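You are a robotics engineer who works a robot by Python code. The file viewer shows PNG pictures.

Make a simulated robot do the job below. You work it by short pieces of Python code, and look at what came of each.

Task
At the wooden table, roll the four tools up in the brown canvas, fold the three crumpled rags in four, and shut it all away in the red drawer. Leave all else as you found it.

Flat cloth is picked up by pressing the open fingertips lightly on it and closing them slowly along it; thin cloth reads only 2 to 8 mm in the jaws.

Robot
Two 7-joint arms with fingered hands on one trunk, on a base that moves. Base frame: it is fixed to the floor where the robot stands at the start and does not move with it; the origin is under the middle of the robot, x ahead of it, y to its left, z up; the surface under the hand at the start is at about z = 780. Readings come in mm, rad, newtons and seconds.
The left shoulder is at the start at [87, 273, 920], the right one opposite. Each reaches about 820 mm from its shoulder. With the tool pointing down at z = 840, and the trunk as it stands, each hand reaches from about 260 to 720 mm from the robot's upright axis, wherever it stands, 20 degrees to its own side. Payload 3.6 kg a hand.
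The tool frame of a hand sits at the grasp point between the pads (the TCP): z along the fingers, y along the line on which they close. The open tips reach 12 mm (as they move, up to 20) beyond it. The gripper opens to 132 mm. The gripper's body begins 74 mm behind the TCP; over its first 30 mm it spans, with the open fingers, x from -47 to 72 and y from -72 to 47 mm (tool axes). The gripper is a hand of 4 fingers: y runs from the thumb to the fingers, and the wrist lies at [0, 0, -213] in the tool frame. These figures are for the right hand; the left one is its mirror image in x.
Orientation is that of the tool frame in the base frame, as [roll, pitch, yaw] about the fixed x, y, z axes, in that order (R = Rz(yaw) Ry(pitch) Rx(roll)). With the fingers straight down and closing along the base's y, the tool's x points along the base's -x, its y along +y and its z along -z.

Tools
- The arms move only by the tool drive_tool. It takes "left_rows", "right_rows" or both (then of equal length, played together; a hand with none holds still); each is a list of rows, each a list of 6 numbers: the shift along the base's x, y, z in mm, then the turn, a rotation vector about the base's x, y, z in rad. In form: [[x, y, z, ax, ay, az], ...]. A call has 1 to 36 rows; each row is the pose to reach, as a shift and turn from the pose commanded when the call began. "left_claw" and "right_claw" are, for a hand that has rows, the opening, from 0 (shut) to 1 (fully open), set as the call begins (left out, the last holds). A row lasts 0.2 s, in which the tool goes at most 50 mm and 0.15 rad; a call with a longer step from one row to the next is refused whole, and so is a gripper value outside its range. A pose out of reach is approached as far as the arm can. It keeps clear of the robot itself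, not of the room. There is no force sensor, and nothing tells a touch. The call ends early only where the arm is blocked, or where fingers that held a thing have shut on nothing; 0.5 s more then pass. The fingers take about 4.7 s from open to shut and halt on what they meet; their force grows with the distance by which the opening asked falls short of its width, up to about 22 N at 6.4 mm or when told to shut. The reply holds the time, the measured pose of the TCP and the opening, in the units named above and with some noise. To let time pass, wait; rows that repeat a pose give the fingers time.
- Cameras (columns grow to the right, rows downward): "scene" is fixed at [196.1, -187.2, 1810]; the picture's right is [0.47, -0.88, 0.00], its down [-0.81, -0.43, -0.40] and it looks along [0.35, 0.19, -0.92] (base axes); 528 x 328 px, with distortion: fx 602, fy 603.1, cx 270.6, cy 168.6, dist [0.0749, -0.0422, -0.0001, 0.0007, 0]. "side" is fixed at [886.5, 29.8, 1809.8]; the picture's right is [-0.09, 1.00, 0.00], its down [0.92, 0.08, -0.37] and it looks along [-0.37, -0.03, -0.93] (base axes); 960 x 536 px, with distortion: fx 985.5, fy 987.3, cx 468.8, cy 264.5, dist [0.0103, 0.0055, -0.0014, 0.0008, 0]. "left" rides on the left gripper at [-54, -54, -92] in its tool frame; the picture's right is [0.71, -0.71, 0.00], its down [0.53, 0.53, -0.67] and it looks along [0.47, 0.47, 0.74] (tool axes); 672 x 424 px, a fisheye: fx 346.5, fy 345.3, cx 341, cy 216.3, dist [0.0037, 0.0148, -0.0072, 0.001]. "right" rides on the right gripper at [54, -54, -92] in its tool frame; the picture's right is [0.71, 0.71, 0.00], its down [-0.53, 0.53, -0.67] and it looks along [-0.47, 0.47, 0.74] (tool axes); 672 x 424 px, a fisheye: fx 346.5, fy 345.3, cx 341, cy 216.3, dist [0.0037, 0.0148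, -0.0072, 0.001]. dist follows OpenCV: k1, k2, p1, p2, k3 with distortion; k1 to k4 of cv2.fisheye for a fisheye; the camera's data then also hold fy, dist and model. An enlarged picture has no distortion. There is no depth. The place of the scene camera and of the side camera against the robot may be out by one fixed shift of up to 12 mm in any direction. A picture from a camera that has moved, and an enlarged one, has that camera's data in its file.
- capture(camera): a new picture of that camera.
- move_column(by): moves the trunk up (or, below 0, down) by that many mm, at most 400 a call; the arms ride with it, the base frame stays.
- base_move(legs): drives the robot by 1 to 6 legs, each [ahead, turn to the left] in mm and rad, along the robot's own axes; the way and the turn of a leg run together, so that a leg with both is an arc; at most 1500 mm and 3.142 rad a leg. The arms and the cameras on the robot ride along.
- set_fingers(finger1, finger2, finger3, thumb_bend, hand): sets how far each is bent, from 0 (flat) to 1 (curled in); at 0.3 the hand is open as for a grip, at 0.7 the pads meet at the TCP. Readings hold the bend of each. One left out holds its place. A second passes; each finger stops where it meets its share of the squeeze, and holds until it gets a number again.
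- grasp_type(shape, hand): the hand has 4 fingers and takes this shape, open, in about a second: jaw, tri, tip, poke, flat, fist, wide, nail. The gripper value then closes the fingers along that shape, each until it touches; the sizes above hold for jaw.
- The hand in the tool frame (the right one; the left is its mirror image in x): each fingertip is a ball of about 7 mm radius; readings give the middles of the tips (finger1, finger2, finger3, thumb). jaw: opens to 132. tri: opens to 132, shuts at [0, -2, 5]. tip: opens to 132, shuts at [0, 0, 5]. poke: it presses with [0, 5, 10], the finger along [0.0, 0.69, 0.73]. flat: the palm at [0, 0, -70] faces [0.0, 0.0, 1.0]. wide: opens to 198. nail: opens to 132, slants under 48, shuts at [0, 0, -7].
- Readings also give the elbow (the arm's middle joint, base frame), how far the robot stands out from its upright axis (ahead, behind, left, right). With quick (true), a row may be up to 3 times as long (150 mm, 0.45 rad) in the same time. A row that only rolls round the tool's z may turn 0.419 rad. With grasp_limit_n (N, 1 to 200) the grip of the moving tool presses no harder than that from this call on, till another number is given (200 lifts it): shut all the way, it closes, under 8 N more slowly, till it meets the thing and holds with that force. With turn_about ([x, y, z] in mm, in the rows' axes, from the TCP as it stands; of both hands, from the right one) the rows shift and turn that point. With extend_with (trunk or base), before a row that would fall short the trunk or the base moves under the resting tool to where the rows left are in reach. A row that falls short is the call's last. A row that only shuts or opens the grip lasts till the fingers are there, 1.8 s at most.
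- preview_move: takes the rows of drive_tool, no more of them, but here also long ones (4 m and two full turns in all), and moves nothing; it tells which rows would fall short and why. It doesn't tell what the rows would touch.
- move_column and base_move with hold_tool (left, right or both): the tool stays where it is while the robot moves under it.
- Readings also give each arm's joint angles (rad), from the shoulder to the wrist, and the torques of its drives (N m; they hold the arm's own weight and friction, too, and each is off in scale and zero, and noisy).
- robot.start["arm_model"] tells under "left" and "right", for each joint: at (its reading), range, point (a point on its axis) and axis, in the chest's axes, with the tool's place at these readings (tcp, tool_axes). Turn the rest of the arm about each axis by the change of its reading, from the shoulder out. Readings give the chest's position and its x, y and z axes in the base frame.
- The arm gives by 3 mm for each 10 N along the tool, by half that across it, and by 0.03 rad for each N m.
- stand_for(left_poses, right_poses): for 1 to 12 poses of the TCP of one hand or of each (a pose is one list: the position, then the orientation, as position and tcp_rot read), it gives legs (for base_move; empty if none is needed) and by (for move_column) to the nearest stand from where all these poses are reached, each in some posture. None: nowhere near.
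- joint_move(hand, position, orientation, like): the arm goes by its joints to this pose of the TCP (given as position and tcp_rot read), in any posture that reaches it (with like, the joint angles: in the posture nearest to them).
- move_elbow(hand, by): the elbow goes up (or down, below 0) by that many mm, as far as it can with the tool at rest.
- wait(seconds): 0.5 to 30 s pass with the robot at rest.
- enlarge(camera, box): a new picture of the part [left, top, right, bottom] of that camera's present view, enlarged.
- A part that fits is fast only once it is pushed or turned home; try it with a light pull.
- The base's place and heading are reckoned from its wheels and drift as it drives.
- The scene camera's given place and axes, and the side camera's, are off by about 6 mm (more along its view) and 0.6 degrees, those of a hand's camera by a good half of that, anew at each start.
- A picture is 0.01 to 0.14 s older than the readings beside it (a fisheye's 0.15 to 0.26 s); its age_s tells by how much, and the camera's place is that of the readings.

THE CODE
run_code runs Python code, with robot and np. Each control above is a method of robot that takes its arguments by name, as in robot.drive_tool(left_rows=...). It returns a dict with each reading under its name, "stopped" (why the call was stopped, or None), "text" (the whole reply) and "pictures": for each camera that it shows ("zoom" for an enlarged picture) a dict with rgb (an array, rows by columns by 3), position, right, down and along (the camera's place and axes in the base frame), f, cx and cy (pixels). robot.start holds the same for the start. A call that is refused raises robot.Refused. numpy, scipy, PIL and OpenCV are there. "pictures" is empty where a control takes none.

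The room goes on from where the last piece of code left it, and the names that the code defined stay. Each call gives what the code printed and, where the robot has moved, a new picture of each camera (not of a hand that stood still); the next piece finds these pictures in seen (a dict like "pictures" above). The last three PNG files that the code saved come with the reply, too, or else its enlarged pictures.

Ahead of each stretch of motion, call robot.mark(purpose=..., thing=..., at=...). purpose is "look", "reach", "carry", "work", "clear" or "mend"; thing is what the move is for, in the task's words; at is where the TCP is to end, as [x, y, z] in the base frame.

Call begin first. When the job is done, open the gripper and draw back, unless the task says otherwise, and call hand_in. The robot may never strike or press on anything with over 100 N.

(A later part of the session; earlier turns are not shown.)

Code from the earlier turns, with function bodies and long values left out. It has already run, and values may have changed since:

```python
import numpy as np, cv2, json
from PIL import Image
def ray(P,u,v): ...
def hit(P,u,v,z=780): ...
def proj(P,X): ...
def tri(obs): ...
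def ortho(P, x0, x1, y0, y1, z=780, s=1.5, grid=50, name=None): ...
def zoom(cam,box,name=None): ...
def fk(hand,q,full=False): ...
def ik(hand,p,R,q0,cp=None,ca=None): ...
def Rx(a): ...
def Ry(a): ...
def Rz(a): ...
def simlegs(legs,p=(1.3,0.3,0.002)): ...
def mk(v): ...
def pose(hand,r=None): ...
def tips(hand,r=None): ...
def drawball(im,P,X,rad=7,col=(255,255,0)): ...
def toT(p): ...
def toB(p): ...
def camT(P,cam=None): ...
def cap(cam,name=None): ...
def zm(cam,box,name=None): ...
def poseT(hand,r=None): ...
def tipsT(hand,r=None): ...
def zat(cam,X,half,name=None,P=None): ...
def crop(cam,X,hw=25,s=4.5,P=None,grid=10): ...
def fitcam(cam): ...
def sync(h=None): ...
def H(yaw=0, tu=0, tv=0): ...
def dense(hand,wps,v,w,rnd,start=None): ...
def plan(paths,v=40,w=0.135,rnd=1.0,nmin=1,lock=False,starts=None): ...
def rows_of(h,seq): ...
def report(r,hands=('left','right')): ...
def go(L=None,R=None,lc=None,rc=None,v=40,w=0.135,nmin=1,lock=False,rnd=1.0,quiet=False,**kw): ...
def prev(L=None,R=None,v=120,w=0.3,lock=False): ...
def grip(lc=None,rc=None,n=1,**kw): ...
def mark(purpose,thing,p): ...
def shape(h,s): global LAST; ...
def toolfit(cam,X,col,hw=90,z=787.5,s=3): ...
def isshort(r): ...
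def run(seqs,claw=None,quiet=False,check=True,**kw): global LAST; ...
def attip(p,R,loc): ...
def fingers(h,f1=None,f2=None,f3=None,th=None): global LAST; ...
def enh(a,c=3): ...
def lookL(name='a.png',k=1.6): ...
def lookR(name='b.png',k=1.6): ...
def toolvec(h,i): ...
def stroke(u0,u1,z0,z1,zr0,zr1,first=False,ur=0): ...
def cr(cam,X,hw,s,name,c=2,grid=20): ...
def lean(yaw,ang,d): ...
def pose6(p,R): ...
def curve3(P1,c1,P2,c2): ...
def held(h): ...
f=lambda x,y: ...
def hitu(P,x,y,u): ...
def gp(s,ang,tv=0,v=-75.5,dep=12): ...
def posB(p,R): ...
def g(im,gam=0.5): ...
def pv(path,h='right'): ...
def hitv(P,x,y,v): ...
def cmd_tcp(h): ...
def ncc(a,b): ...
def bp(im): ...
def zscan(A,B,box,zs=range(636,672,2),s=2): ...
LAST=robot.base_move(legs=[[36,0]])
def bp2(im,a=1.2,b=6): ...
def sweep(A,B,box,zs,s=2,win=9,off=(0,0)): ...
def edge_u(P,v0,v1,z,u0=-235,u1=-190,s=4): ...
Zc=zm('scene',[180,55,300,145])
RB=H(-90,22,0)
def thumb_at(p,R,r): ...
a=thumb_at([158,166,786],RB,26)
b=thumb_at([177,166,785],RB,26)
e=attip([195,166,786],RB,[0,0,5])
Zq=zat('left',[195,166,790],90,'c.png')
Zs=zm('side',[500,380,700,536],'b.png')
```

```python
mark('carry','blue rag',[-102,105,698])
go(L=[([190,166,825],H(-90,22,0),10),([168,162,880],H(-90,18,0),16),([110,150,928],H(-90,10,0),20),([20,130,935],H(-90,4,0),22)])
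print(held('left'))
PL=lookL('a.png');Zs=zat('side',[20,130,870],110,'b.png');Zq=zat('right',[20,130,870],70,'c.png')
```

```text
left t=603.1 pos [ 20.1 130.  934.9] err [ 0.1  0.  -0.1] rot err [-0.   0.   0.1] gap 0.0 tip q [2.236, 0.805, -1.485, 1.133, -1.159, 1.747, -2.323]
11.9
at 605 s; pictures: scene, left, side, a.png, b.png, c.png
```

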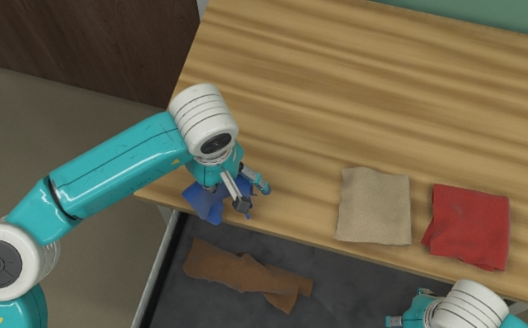

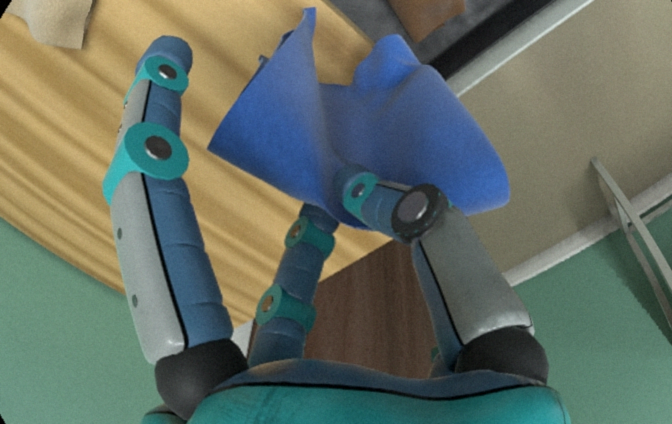

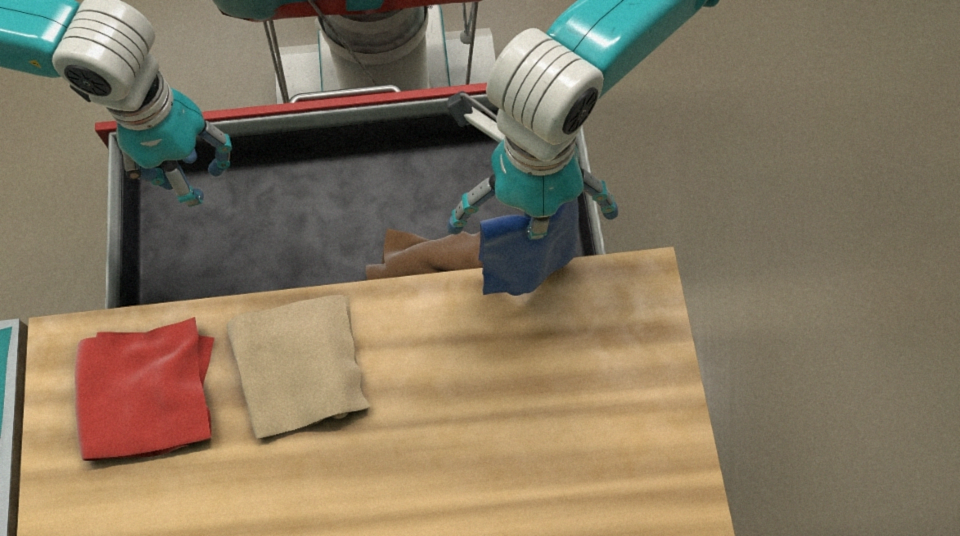

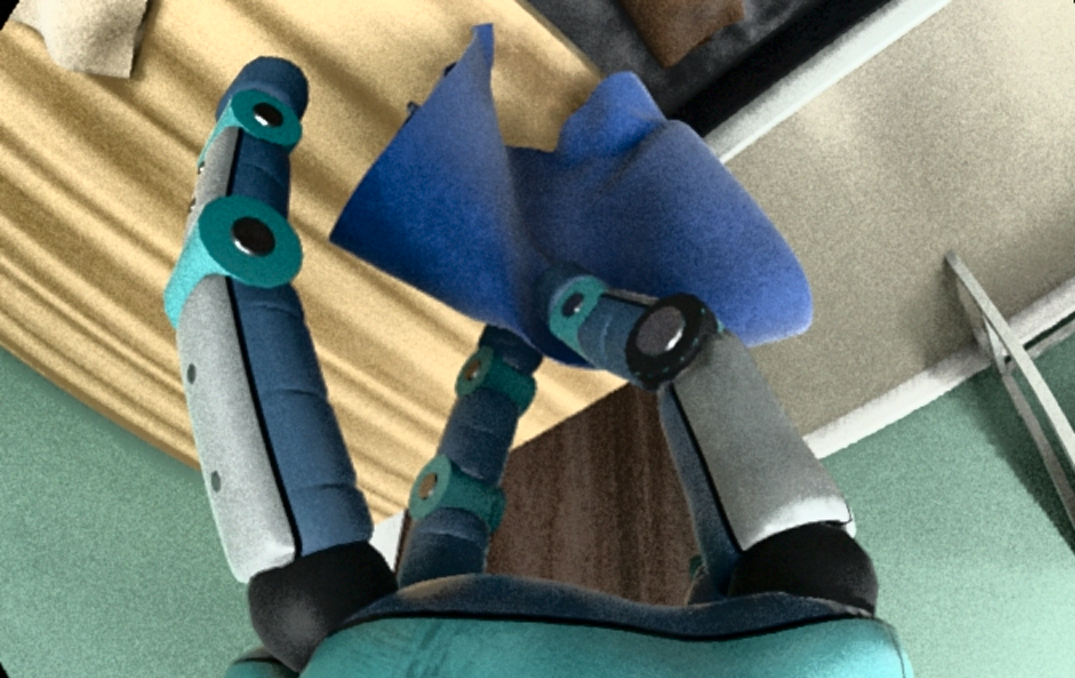

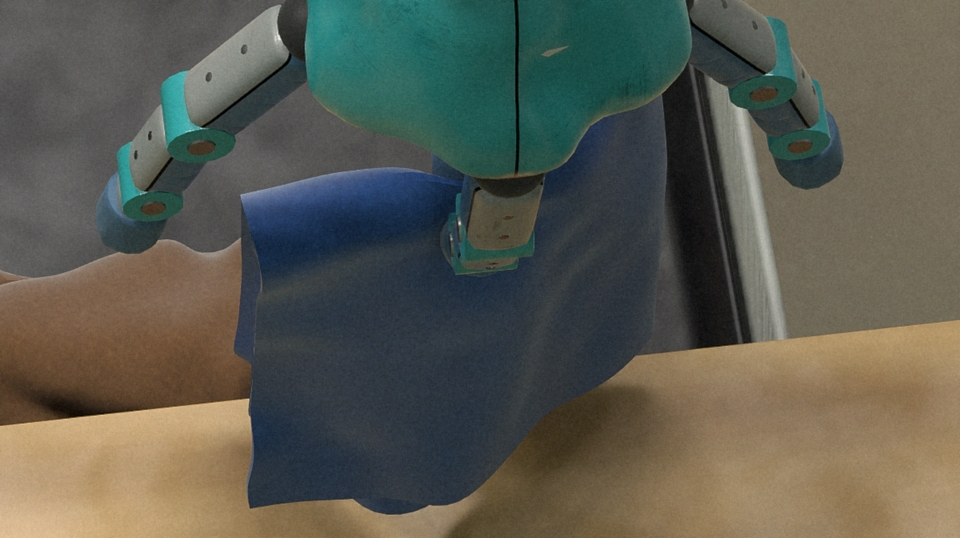

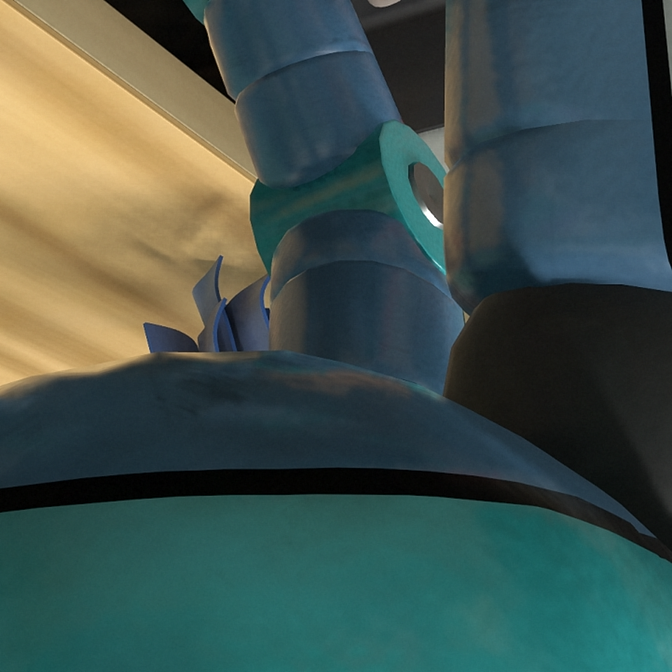

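```python
ZC=zm('scene',[165,160,285,235]);Image.fromarray(cv2.resize(g(ZC['rgb'],0.8),None,fx=2,fy=2,interpolation=cv2.INTER_CUBIC)).save('a.png')
ZL=zm('left',[190,0,530,260],'b.png')
Zs=zm('side',[455,180,615,310],'c.png')
print(LAST['left_fingertips'])
```

```text
[[-75.2, 1.2, 4.5], [0.2, 8.4, 9.7], [74.7, 0.1, 4.2], [-0.3, -3.2, 6.9]]
at 605 s; pictures: a.png, b.png, c.png
```

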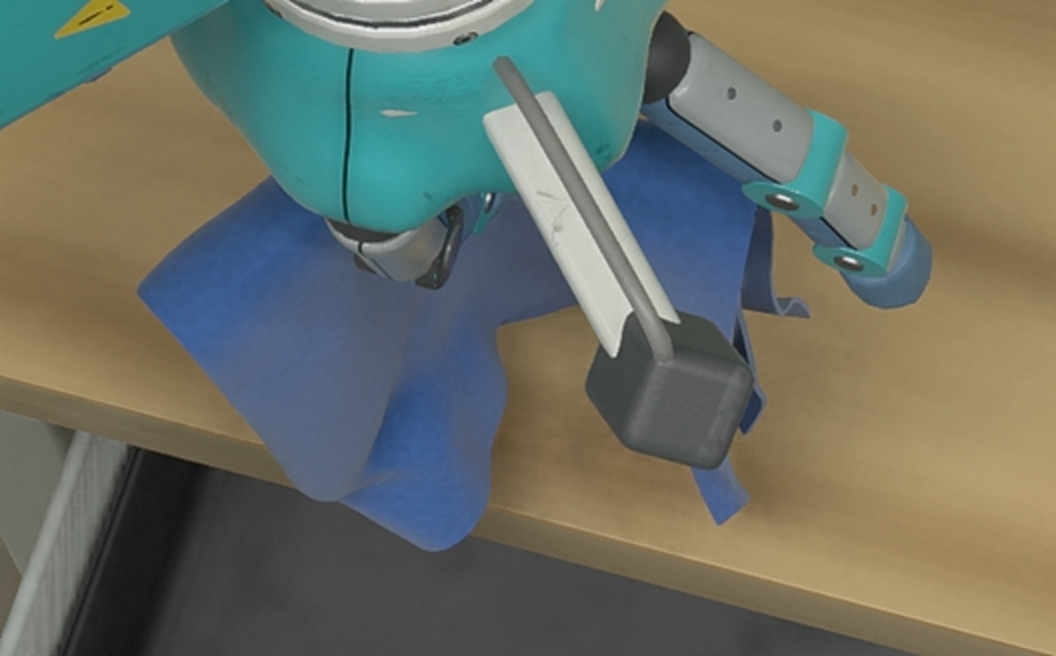

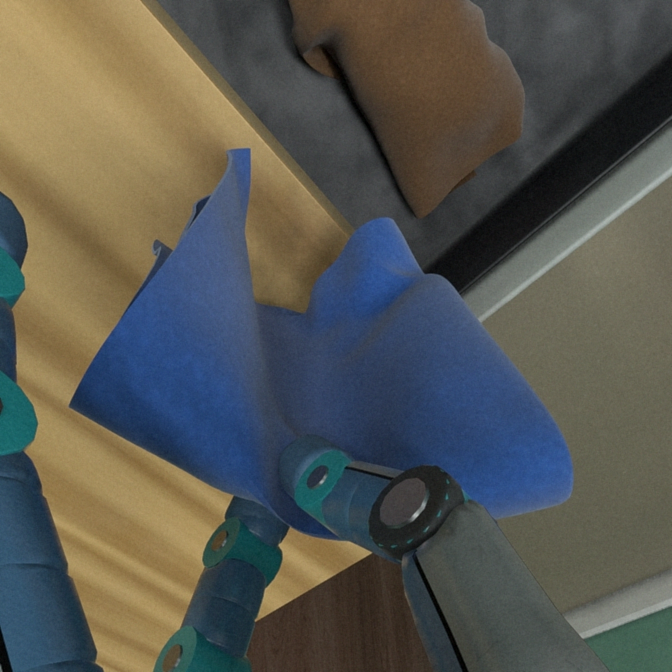

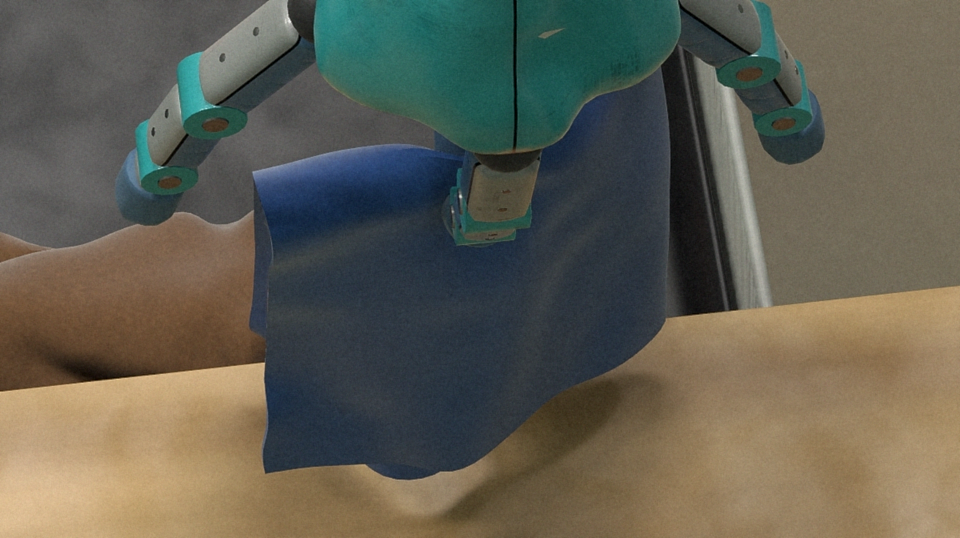

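```python
T0=poseT('left')[0]
def show(n,o):
    X,r=tri(o);print(n,(X-T0).round(0),r)
show('crease left end',[(ZC,138/2,292/2),(ZL,570,495)])
show('crease right end',[(Zs,252,172),(ZL,71,406)])
show('outer bottom right (thumb side)',[(ZC,720/2,522/2),(ZL,249,150)])
show('left bottom 1',[(ZC,330/2,500/2),(ZL,438,275)])
show('left bottom 2',[(ZC,440/2,549/2),(ZL,385,219)])
show('bottom right finger side',[(ZC,808/2,316/2),(ZL,155,241),(Zs,264,472)])
show('bottom mid',[(ZC,540/2,316/2),(ZL,280,308)])
```

```text
crease left end [-41.  40.   3.] [3.0, 3.0]
crease right end [  7. -52.   9.] [6.3, 6.3]
outer bottom right (thumb side) [  -7.  -45. -147.] [4.8, 4.8]
left bottom 1 [-42.  13. -72.] [0.6, 0.6]
left bottom 2 [-38.  -4. -97.] [2.0, 2.0]
bottom right finger side [  33.  -54. -124.] [3.1, 5.8, 3.3]
bottom mid [-12. -20. -39.] [2.4, 2.4]
at 605 s; pictures: none, as the robot has not moved
```

```python
mark('carry','blue rag',[-146,127,700])
path=[([-60,85,932],H(-62,2,0),25),([-135,18,905],H(-28,2,-3),25),([-146,12,850],H(-22,3,-6),18),([-146,14,812],H(-22,3,-8),12),([-146,23,794],H(-21,4,-9),9),([-146,68,753],H(-14,5,-13),9)]
go(L=path,w=0.1)
print(held('left'),tipsT('left'))
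PL=lookL('a.png');Zs=zat('side',[-146,40,700],110,'b.png');Zq=zat('right',[-146,40,690],70,'c.png')
```

```text
left t=611.3 pos [-145.7   68.   752.5] err [ 0.3  0.  -0.5] rot err [ 0.   0.3 -0.1] gap 0.0 tip q [2.243, 1.007, -1.803, 2.164, -1.274, 0.918, -0.339]
11.4 [[ -72.48   50.98  757.94]
 [-142.95   73.86  741.39]
 [-217.33   84.25  738.42]
 [-145.76   64.69  747.5 ]]
at 612 s; pictures: scene, left, side, a.png, b.png, c.png
```

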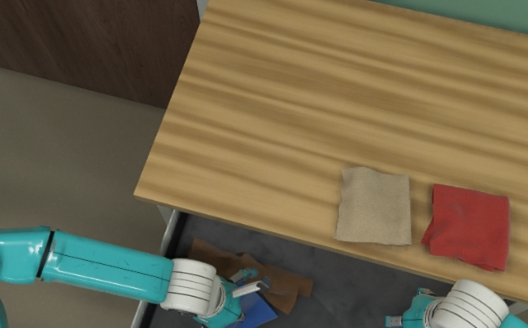

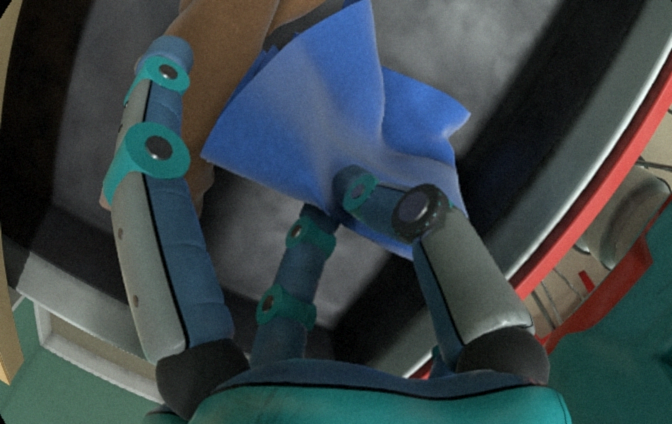

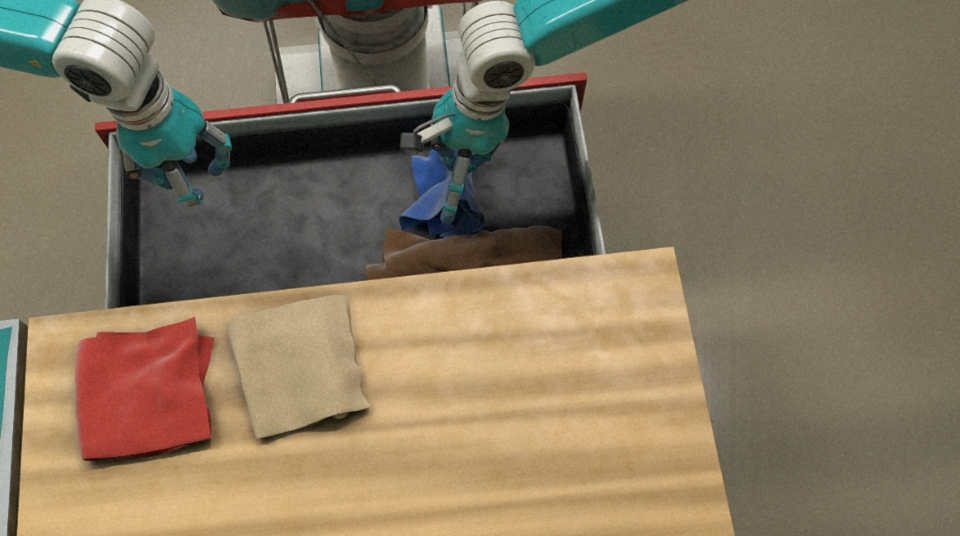

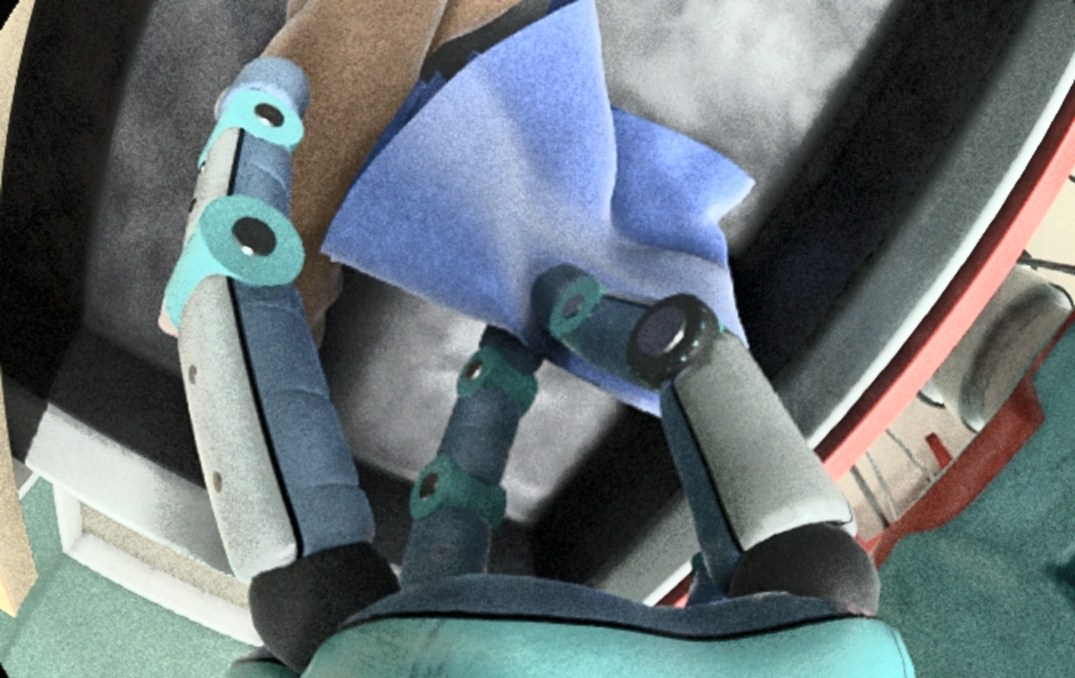

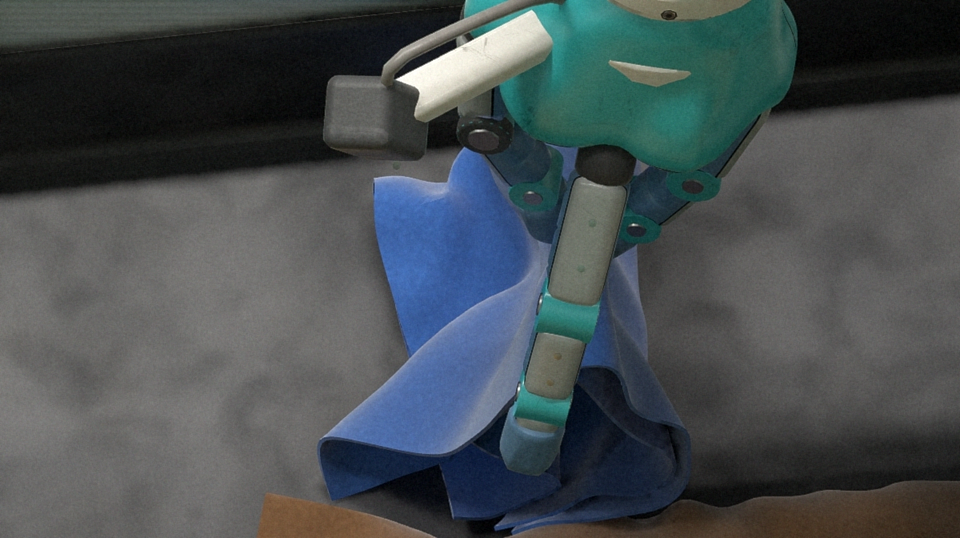

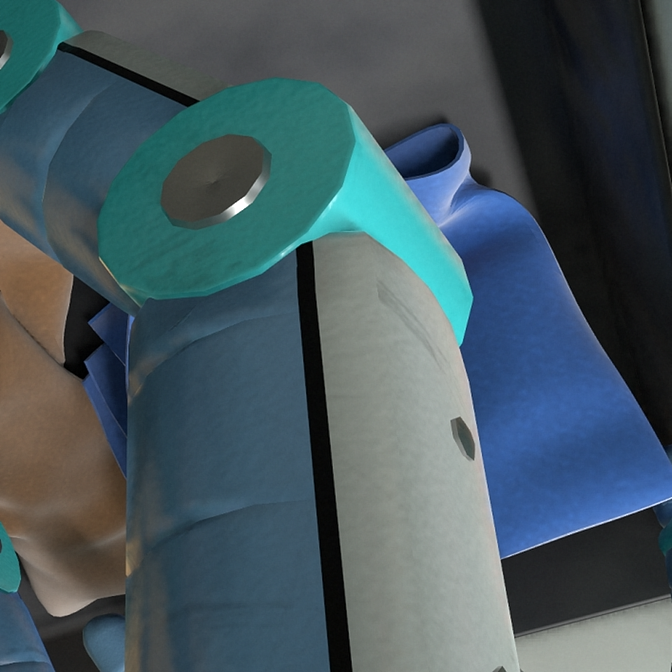

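```python
go(L=[([-145,105,720],H(-9,5,-16),9),([-145,136,700],H(-5,5,-18),8)],w=0.1)
print(held('left'),tipsT('left'))
PL=lookL('a.png');Zs=zat('side',[-146,80,690],110,'b.png');Zq=zat('right',[-146,60,680],70,'c.png')
```

```text
left t=614.3 pos [-145.   136.2  700.3] err [0.  0.2 0.3] rot err [-0.1  0.  -0.3] gap 0.0 tip q [2.084, 1.236, -1.902, 2.271, -1.438, 0.778, -0.319]
11.4 [[ -69.97  130.42  704.08]
 [-143.51  141.2   688.56]
 [-218.66  140.55  687.94]
 [-144.76  132.41  695.66]]
at 614 s; pictures: scene, left, side, a.png, b.png, c.png
```

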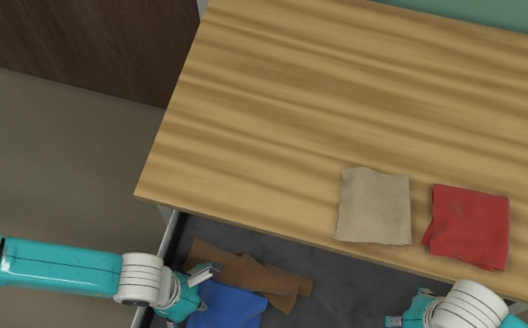

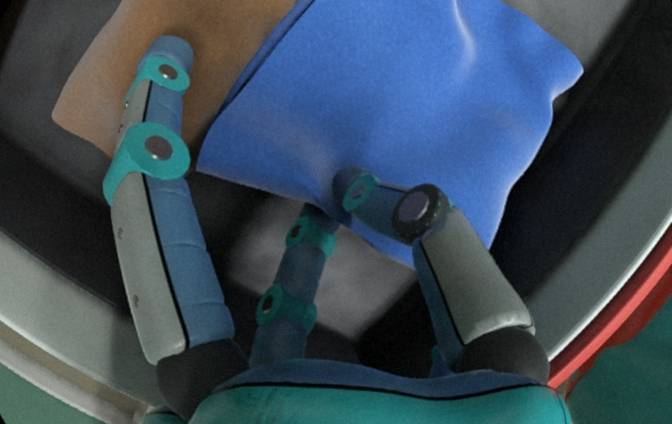

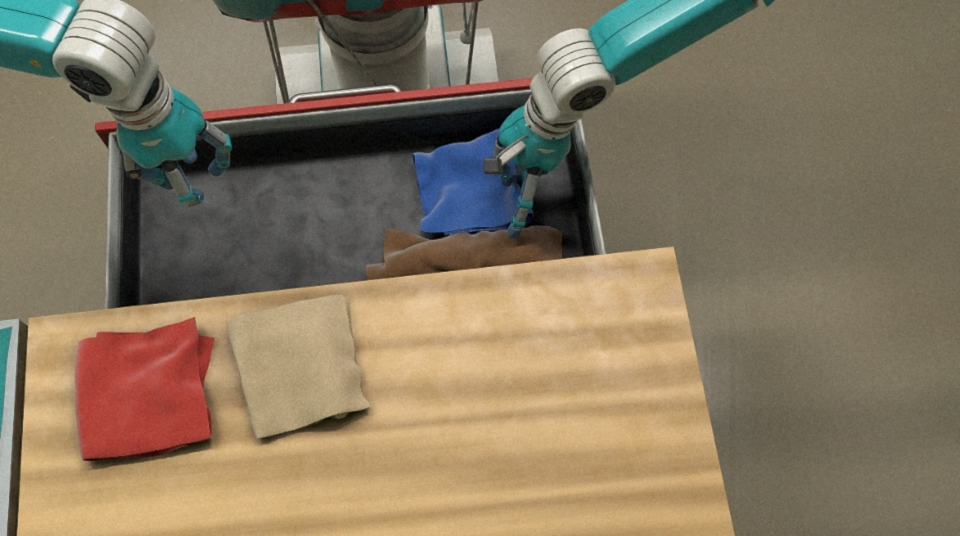

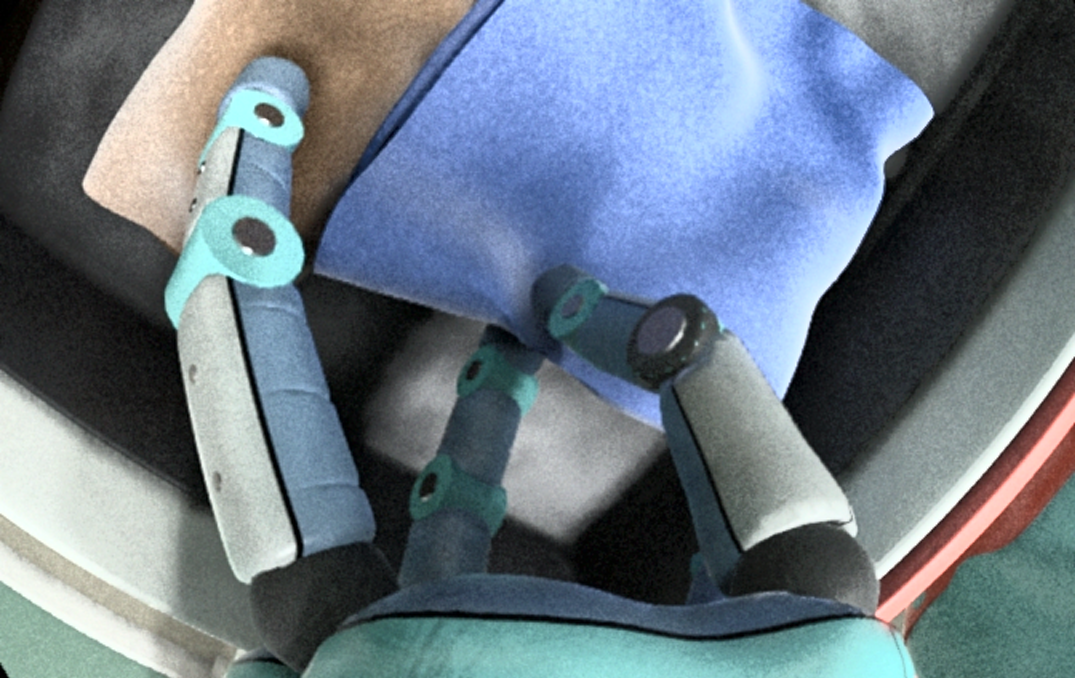

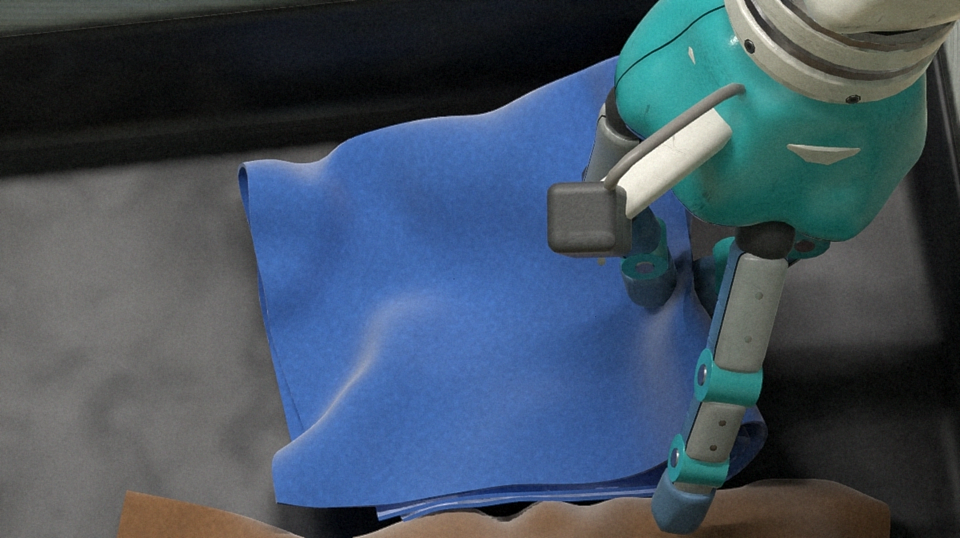

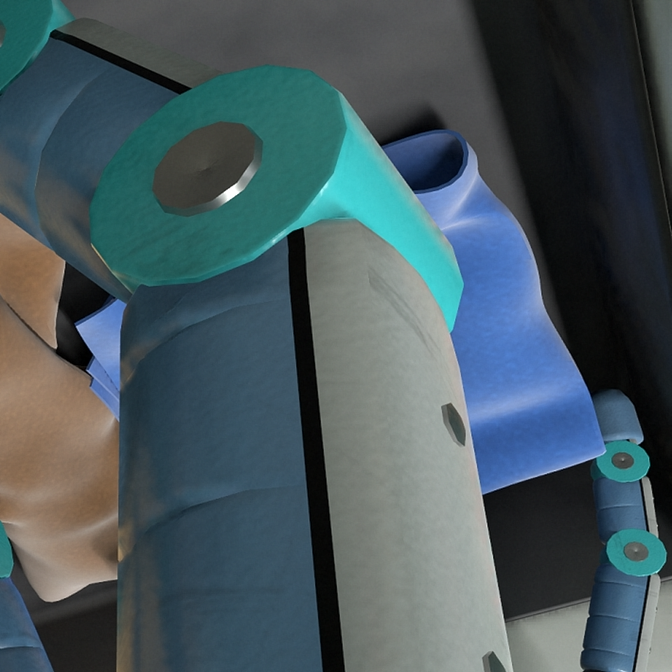

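```python
mark('work','blue rag',[-145,155,702])
go(L=[([-146,152,730],H(-5,5,-12),7),([-145,156,716],H(-5,5,-10),6),([-145,156,702],H(-5,5,-9),6)],w=0.1)
print(held('left'),tipsT('left'))
PL=lookL('a.png');Zs=zat('side',[-146,90,690],110,'b.png')
ZC=zm('scene',[160,250,300,328]);Image.fromarray(cv2.resize(g(ZC['rgb'],0.8),None,fx=2,fy=2,interpolation=cv2.INTER_CUBIC)).save('c.png')
```

```text
left t=616.7 pos [-145.5  156.7  701.9] err [-0.5  0.7 -0.1] rot err [-0.1  0.4 -0.1] gap 0.0 tip q [2.154, 1.197, -1.937, 2.264, -1.433, 0.911, -0.283]
11.2 [[ -70.43  151.06  704.35]
 [-143.06  162.75  690.66]
 [-219.31  162.16  690.74]
 [-145.29  153.63  696.72]]
at 617 s; pictures: scene, left, side, a.png, b.png, c.png
```

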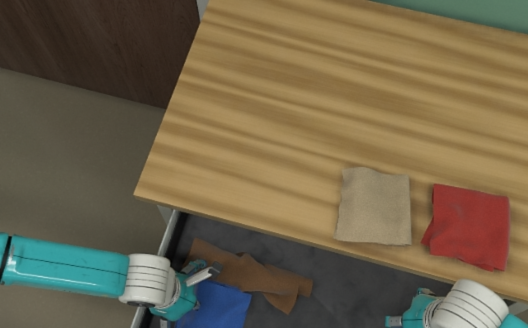

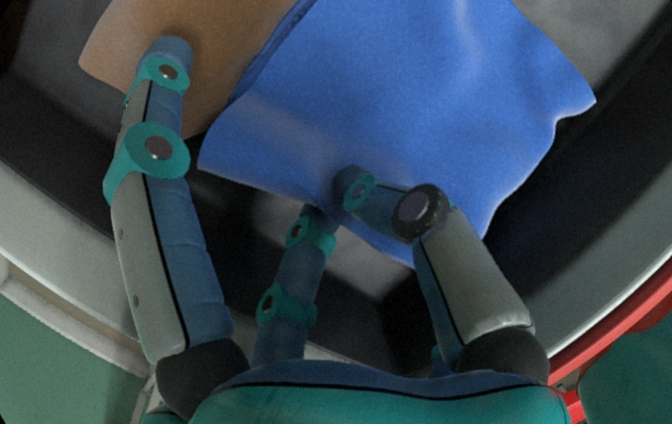

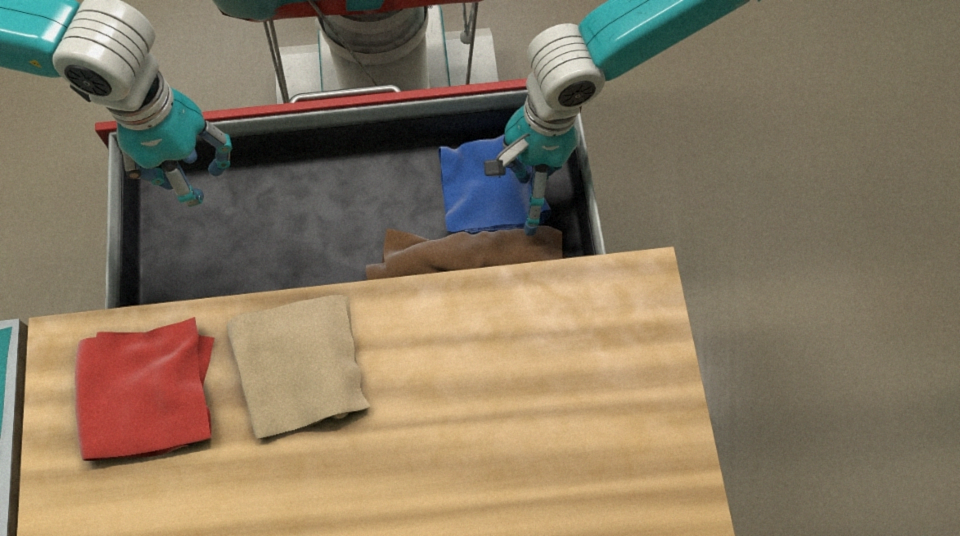

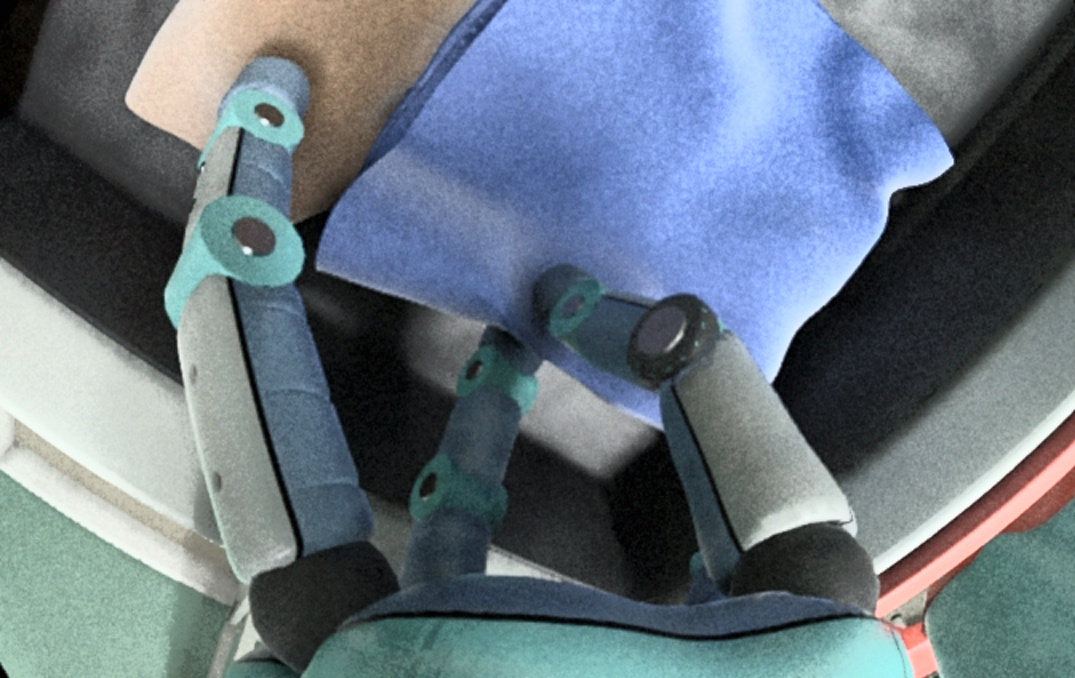

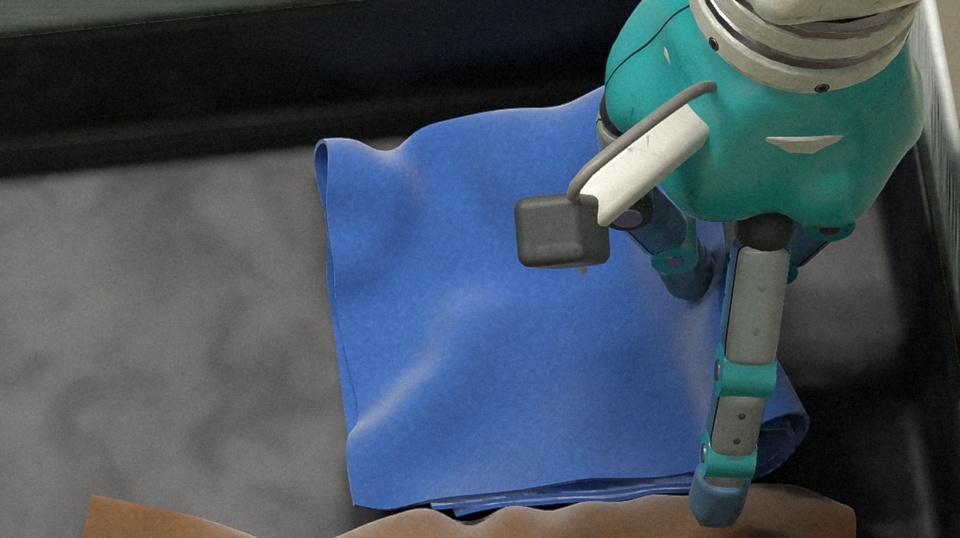

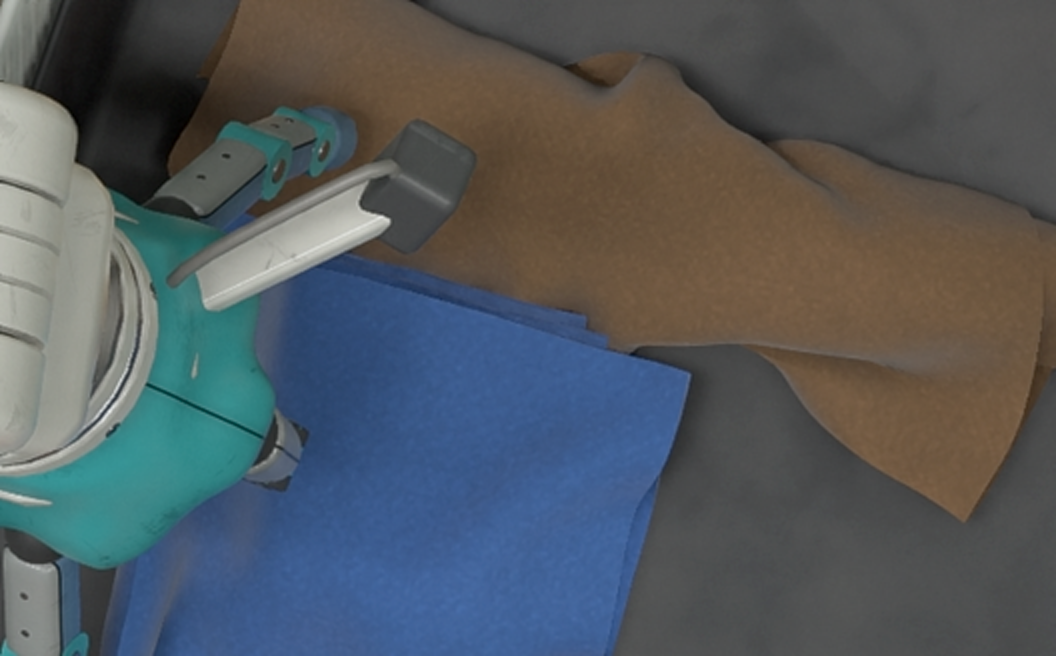

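```python
for px in [(22,108),(200,215),(603,478)]:print('floor/left wall junction?',hit(PL,px[0]/1.6,px[1]/1.6,658))
for px in [(0,258),(150,375),(590,585)]:print('liner rim',hit(PL,px[0]/1.6,px[1]/1.6,703),hitv(PL,px[0]/1.6,px[1]/1.6,222))
for px in [(0,410),(200,540)]:print('wall top',hit(PL,px[0]/1.6,px[1]/1.6,735))
print('side: knuckle',hit(Zs,853,232,727),'wall top',hit(Zs,945,120,735),hit(Zs,958,230,735))
print(LAST['left_bend'])
```

```text
floor/left wall junction? [ 29.82 217.58 658.  ]
floor/left wall junction? [-53.75 210.63 658.  ]
floor/left wall junction? [-222.1   213.77  658.  ]
liner rim [-13.54 231.08 703.  ] [-20.55 222.   711.02]
liner rim [-71.52 232.66 703.  ] [-74.4  222.   712.29]
liner rim [-218.58  223.76  703.  ] [-216.72  222.    704.66]
wall top [-44.45 239.83 735.  ]
wall top [-104.42  238.5   735.  ]
side: knuckle [-127.86  191.56  727.  ] wall top [-155.57  220.94  735.  ] [-121.17  219.17  735.  ]
[0.28, 0.66, 0.28, 0.7]
at 617 s; pictures: none, as the robot has not moved
```

```python
mark('clear','blue rag',[-140,150,860])
fingers('left',None,0.57,None,0.66)
print(tipsT('left'))
PL=lookL('a.png');Zs=zat('side',[-146,110,690],100,'b.png')
```

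```text
left t 618.0 None [0.28, 0.58, 0.28, 0.66] [[-75.2, 1.2, 4.5], [0.0, 22.8, 10.2], [74.7, 0.1, 4.2], [0.2, -13.2, 5.4]] gap 61.2 [-0.33  0.64  0.4 ]
[[ -70.24  151.02  705.  ]
 [-142.33  177.46  688.94]
 [-219.09  162.12  691.09]
 [-146.34  142.81  699.05]]
at 619 s; pictures: scene, left, side, a.png, b.png
```

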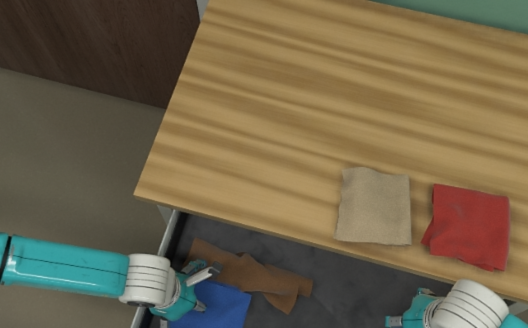

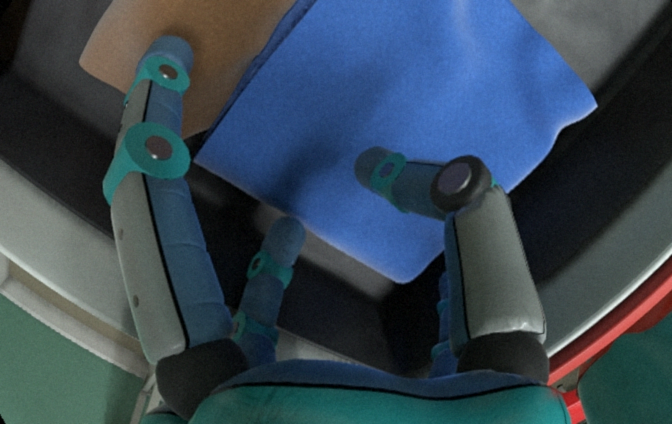

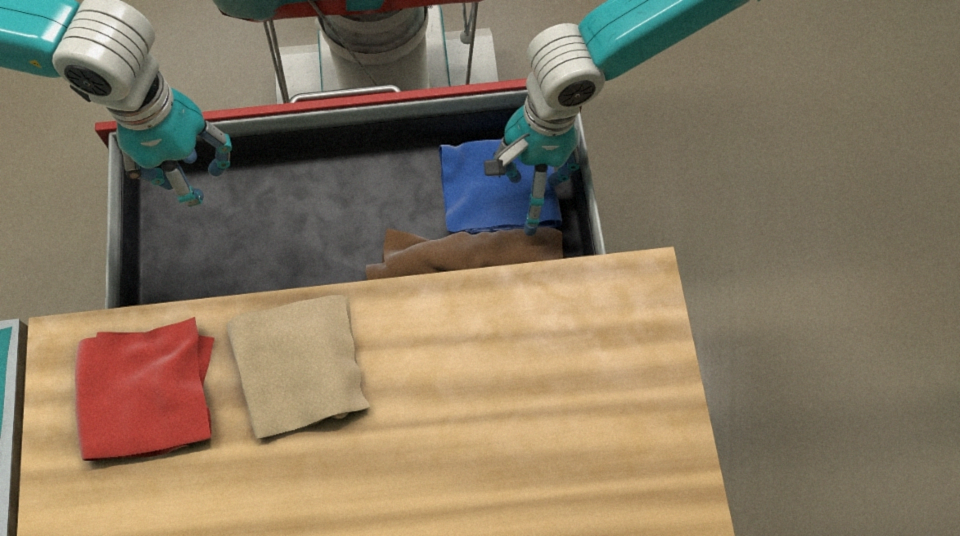

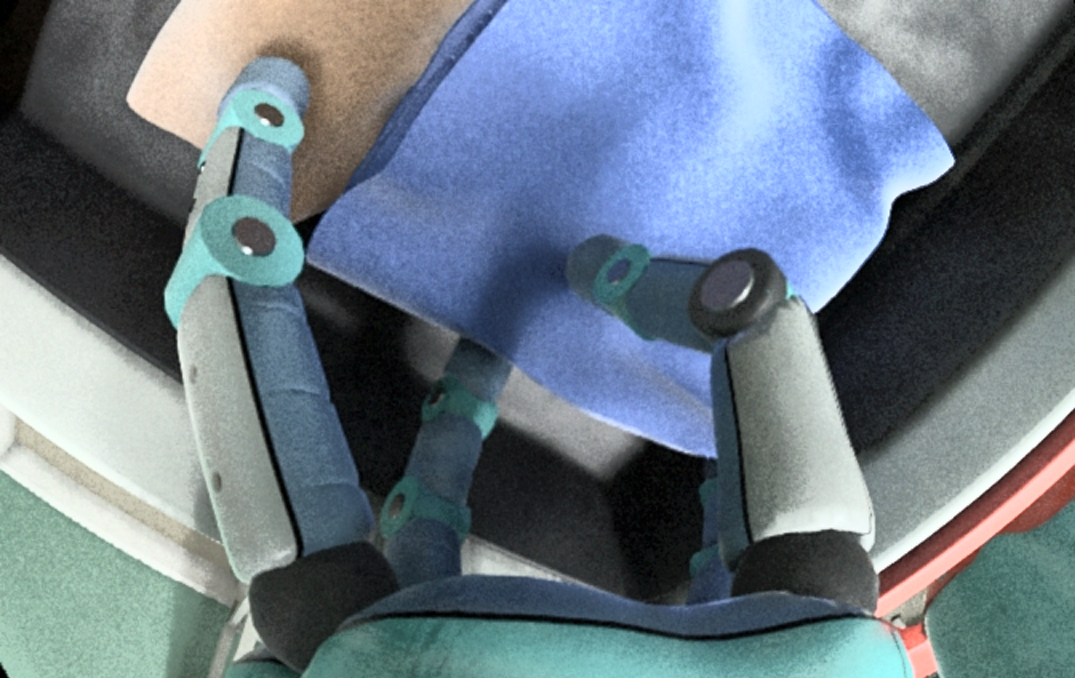

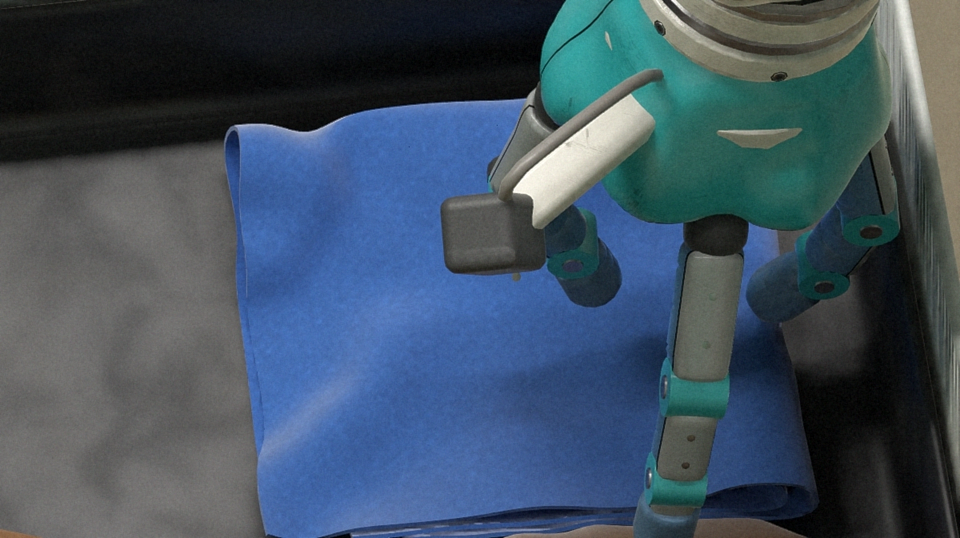

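```python
go(L=[([-143,156,720],H(-5,5,-8),8),([-135,155,790],H(-5,3,-3),20),([-130,190,860],H(-15,0,-5),30),([-140,250,890],H(-25,0,-8),30)])
mark('reach','red rag',[105,-345,792])
shape('right','tip')
go(R=[([20,-320,855],H(3,2,5),25),([85,-348,828],H(0,2,5),14)],rc=36,nmin=16,grasp_limit_n=20)
print(tipsT('right'))
PR=lookR('a.png')
Zs=zm('side',[60,300,240,480]);Zc=zm('scene',[405,170,528,285]);ZR=zm('right',[150,20,480,330])
Image.fromarray(np.hstack([enh(ortho(P,20,200,-385,-205,z=786,s=2.6,grid=20)) for P in (Zs,Zc,ZR)])).save('b.png')
Zb=zm('side',[360,120,600,280],'c.png')
```

```text
left t=621.5 pos [-140.3  250.5  890.5] err [-0.3  0.5  0.5] rot err [-0.2  0.3  0.2] gap 61.2 fingers q [2.37, 1.515, -1.703, 1.986, -0.932, 1.529, -1.098]
right tip [0.09, 0.31, 0.09, 0.31] [[93.0, -0.4, -6.5], [0.2, 71.0, 6.2], [-92.8, 0.8, -6.8], [0.0, -71.8, 5.1]]
right t=626.1 pos [  85.1 -347.7  827.6] err [ 0.1  0.3 -0.4] rot err [-0.2 -0.2  0.1] gap 35.2 tip q [1.923, 1.025, -1.45, 0.986, 1.881, -1.634, -1.176]
[[  -6.96 -348.49  829.75]
 [  85.   -322.14  824.92]
 [ 179.85 -349.    840.83]
 [  84.98 -372.38  819.7 ]]
at 626 s; pictures: scene, right, left, side, a.png, b.png, c.png
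```

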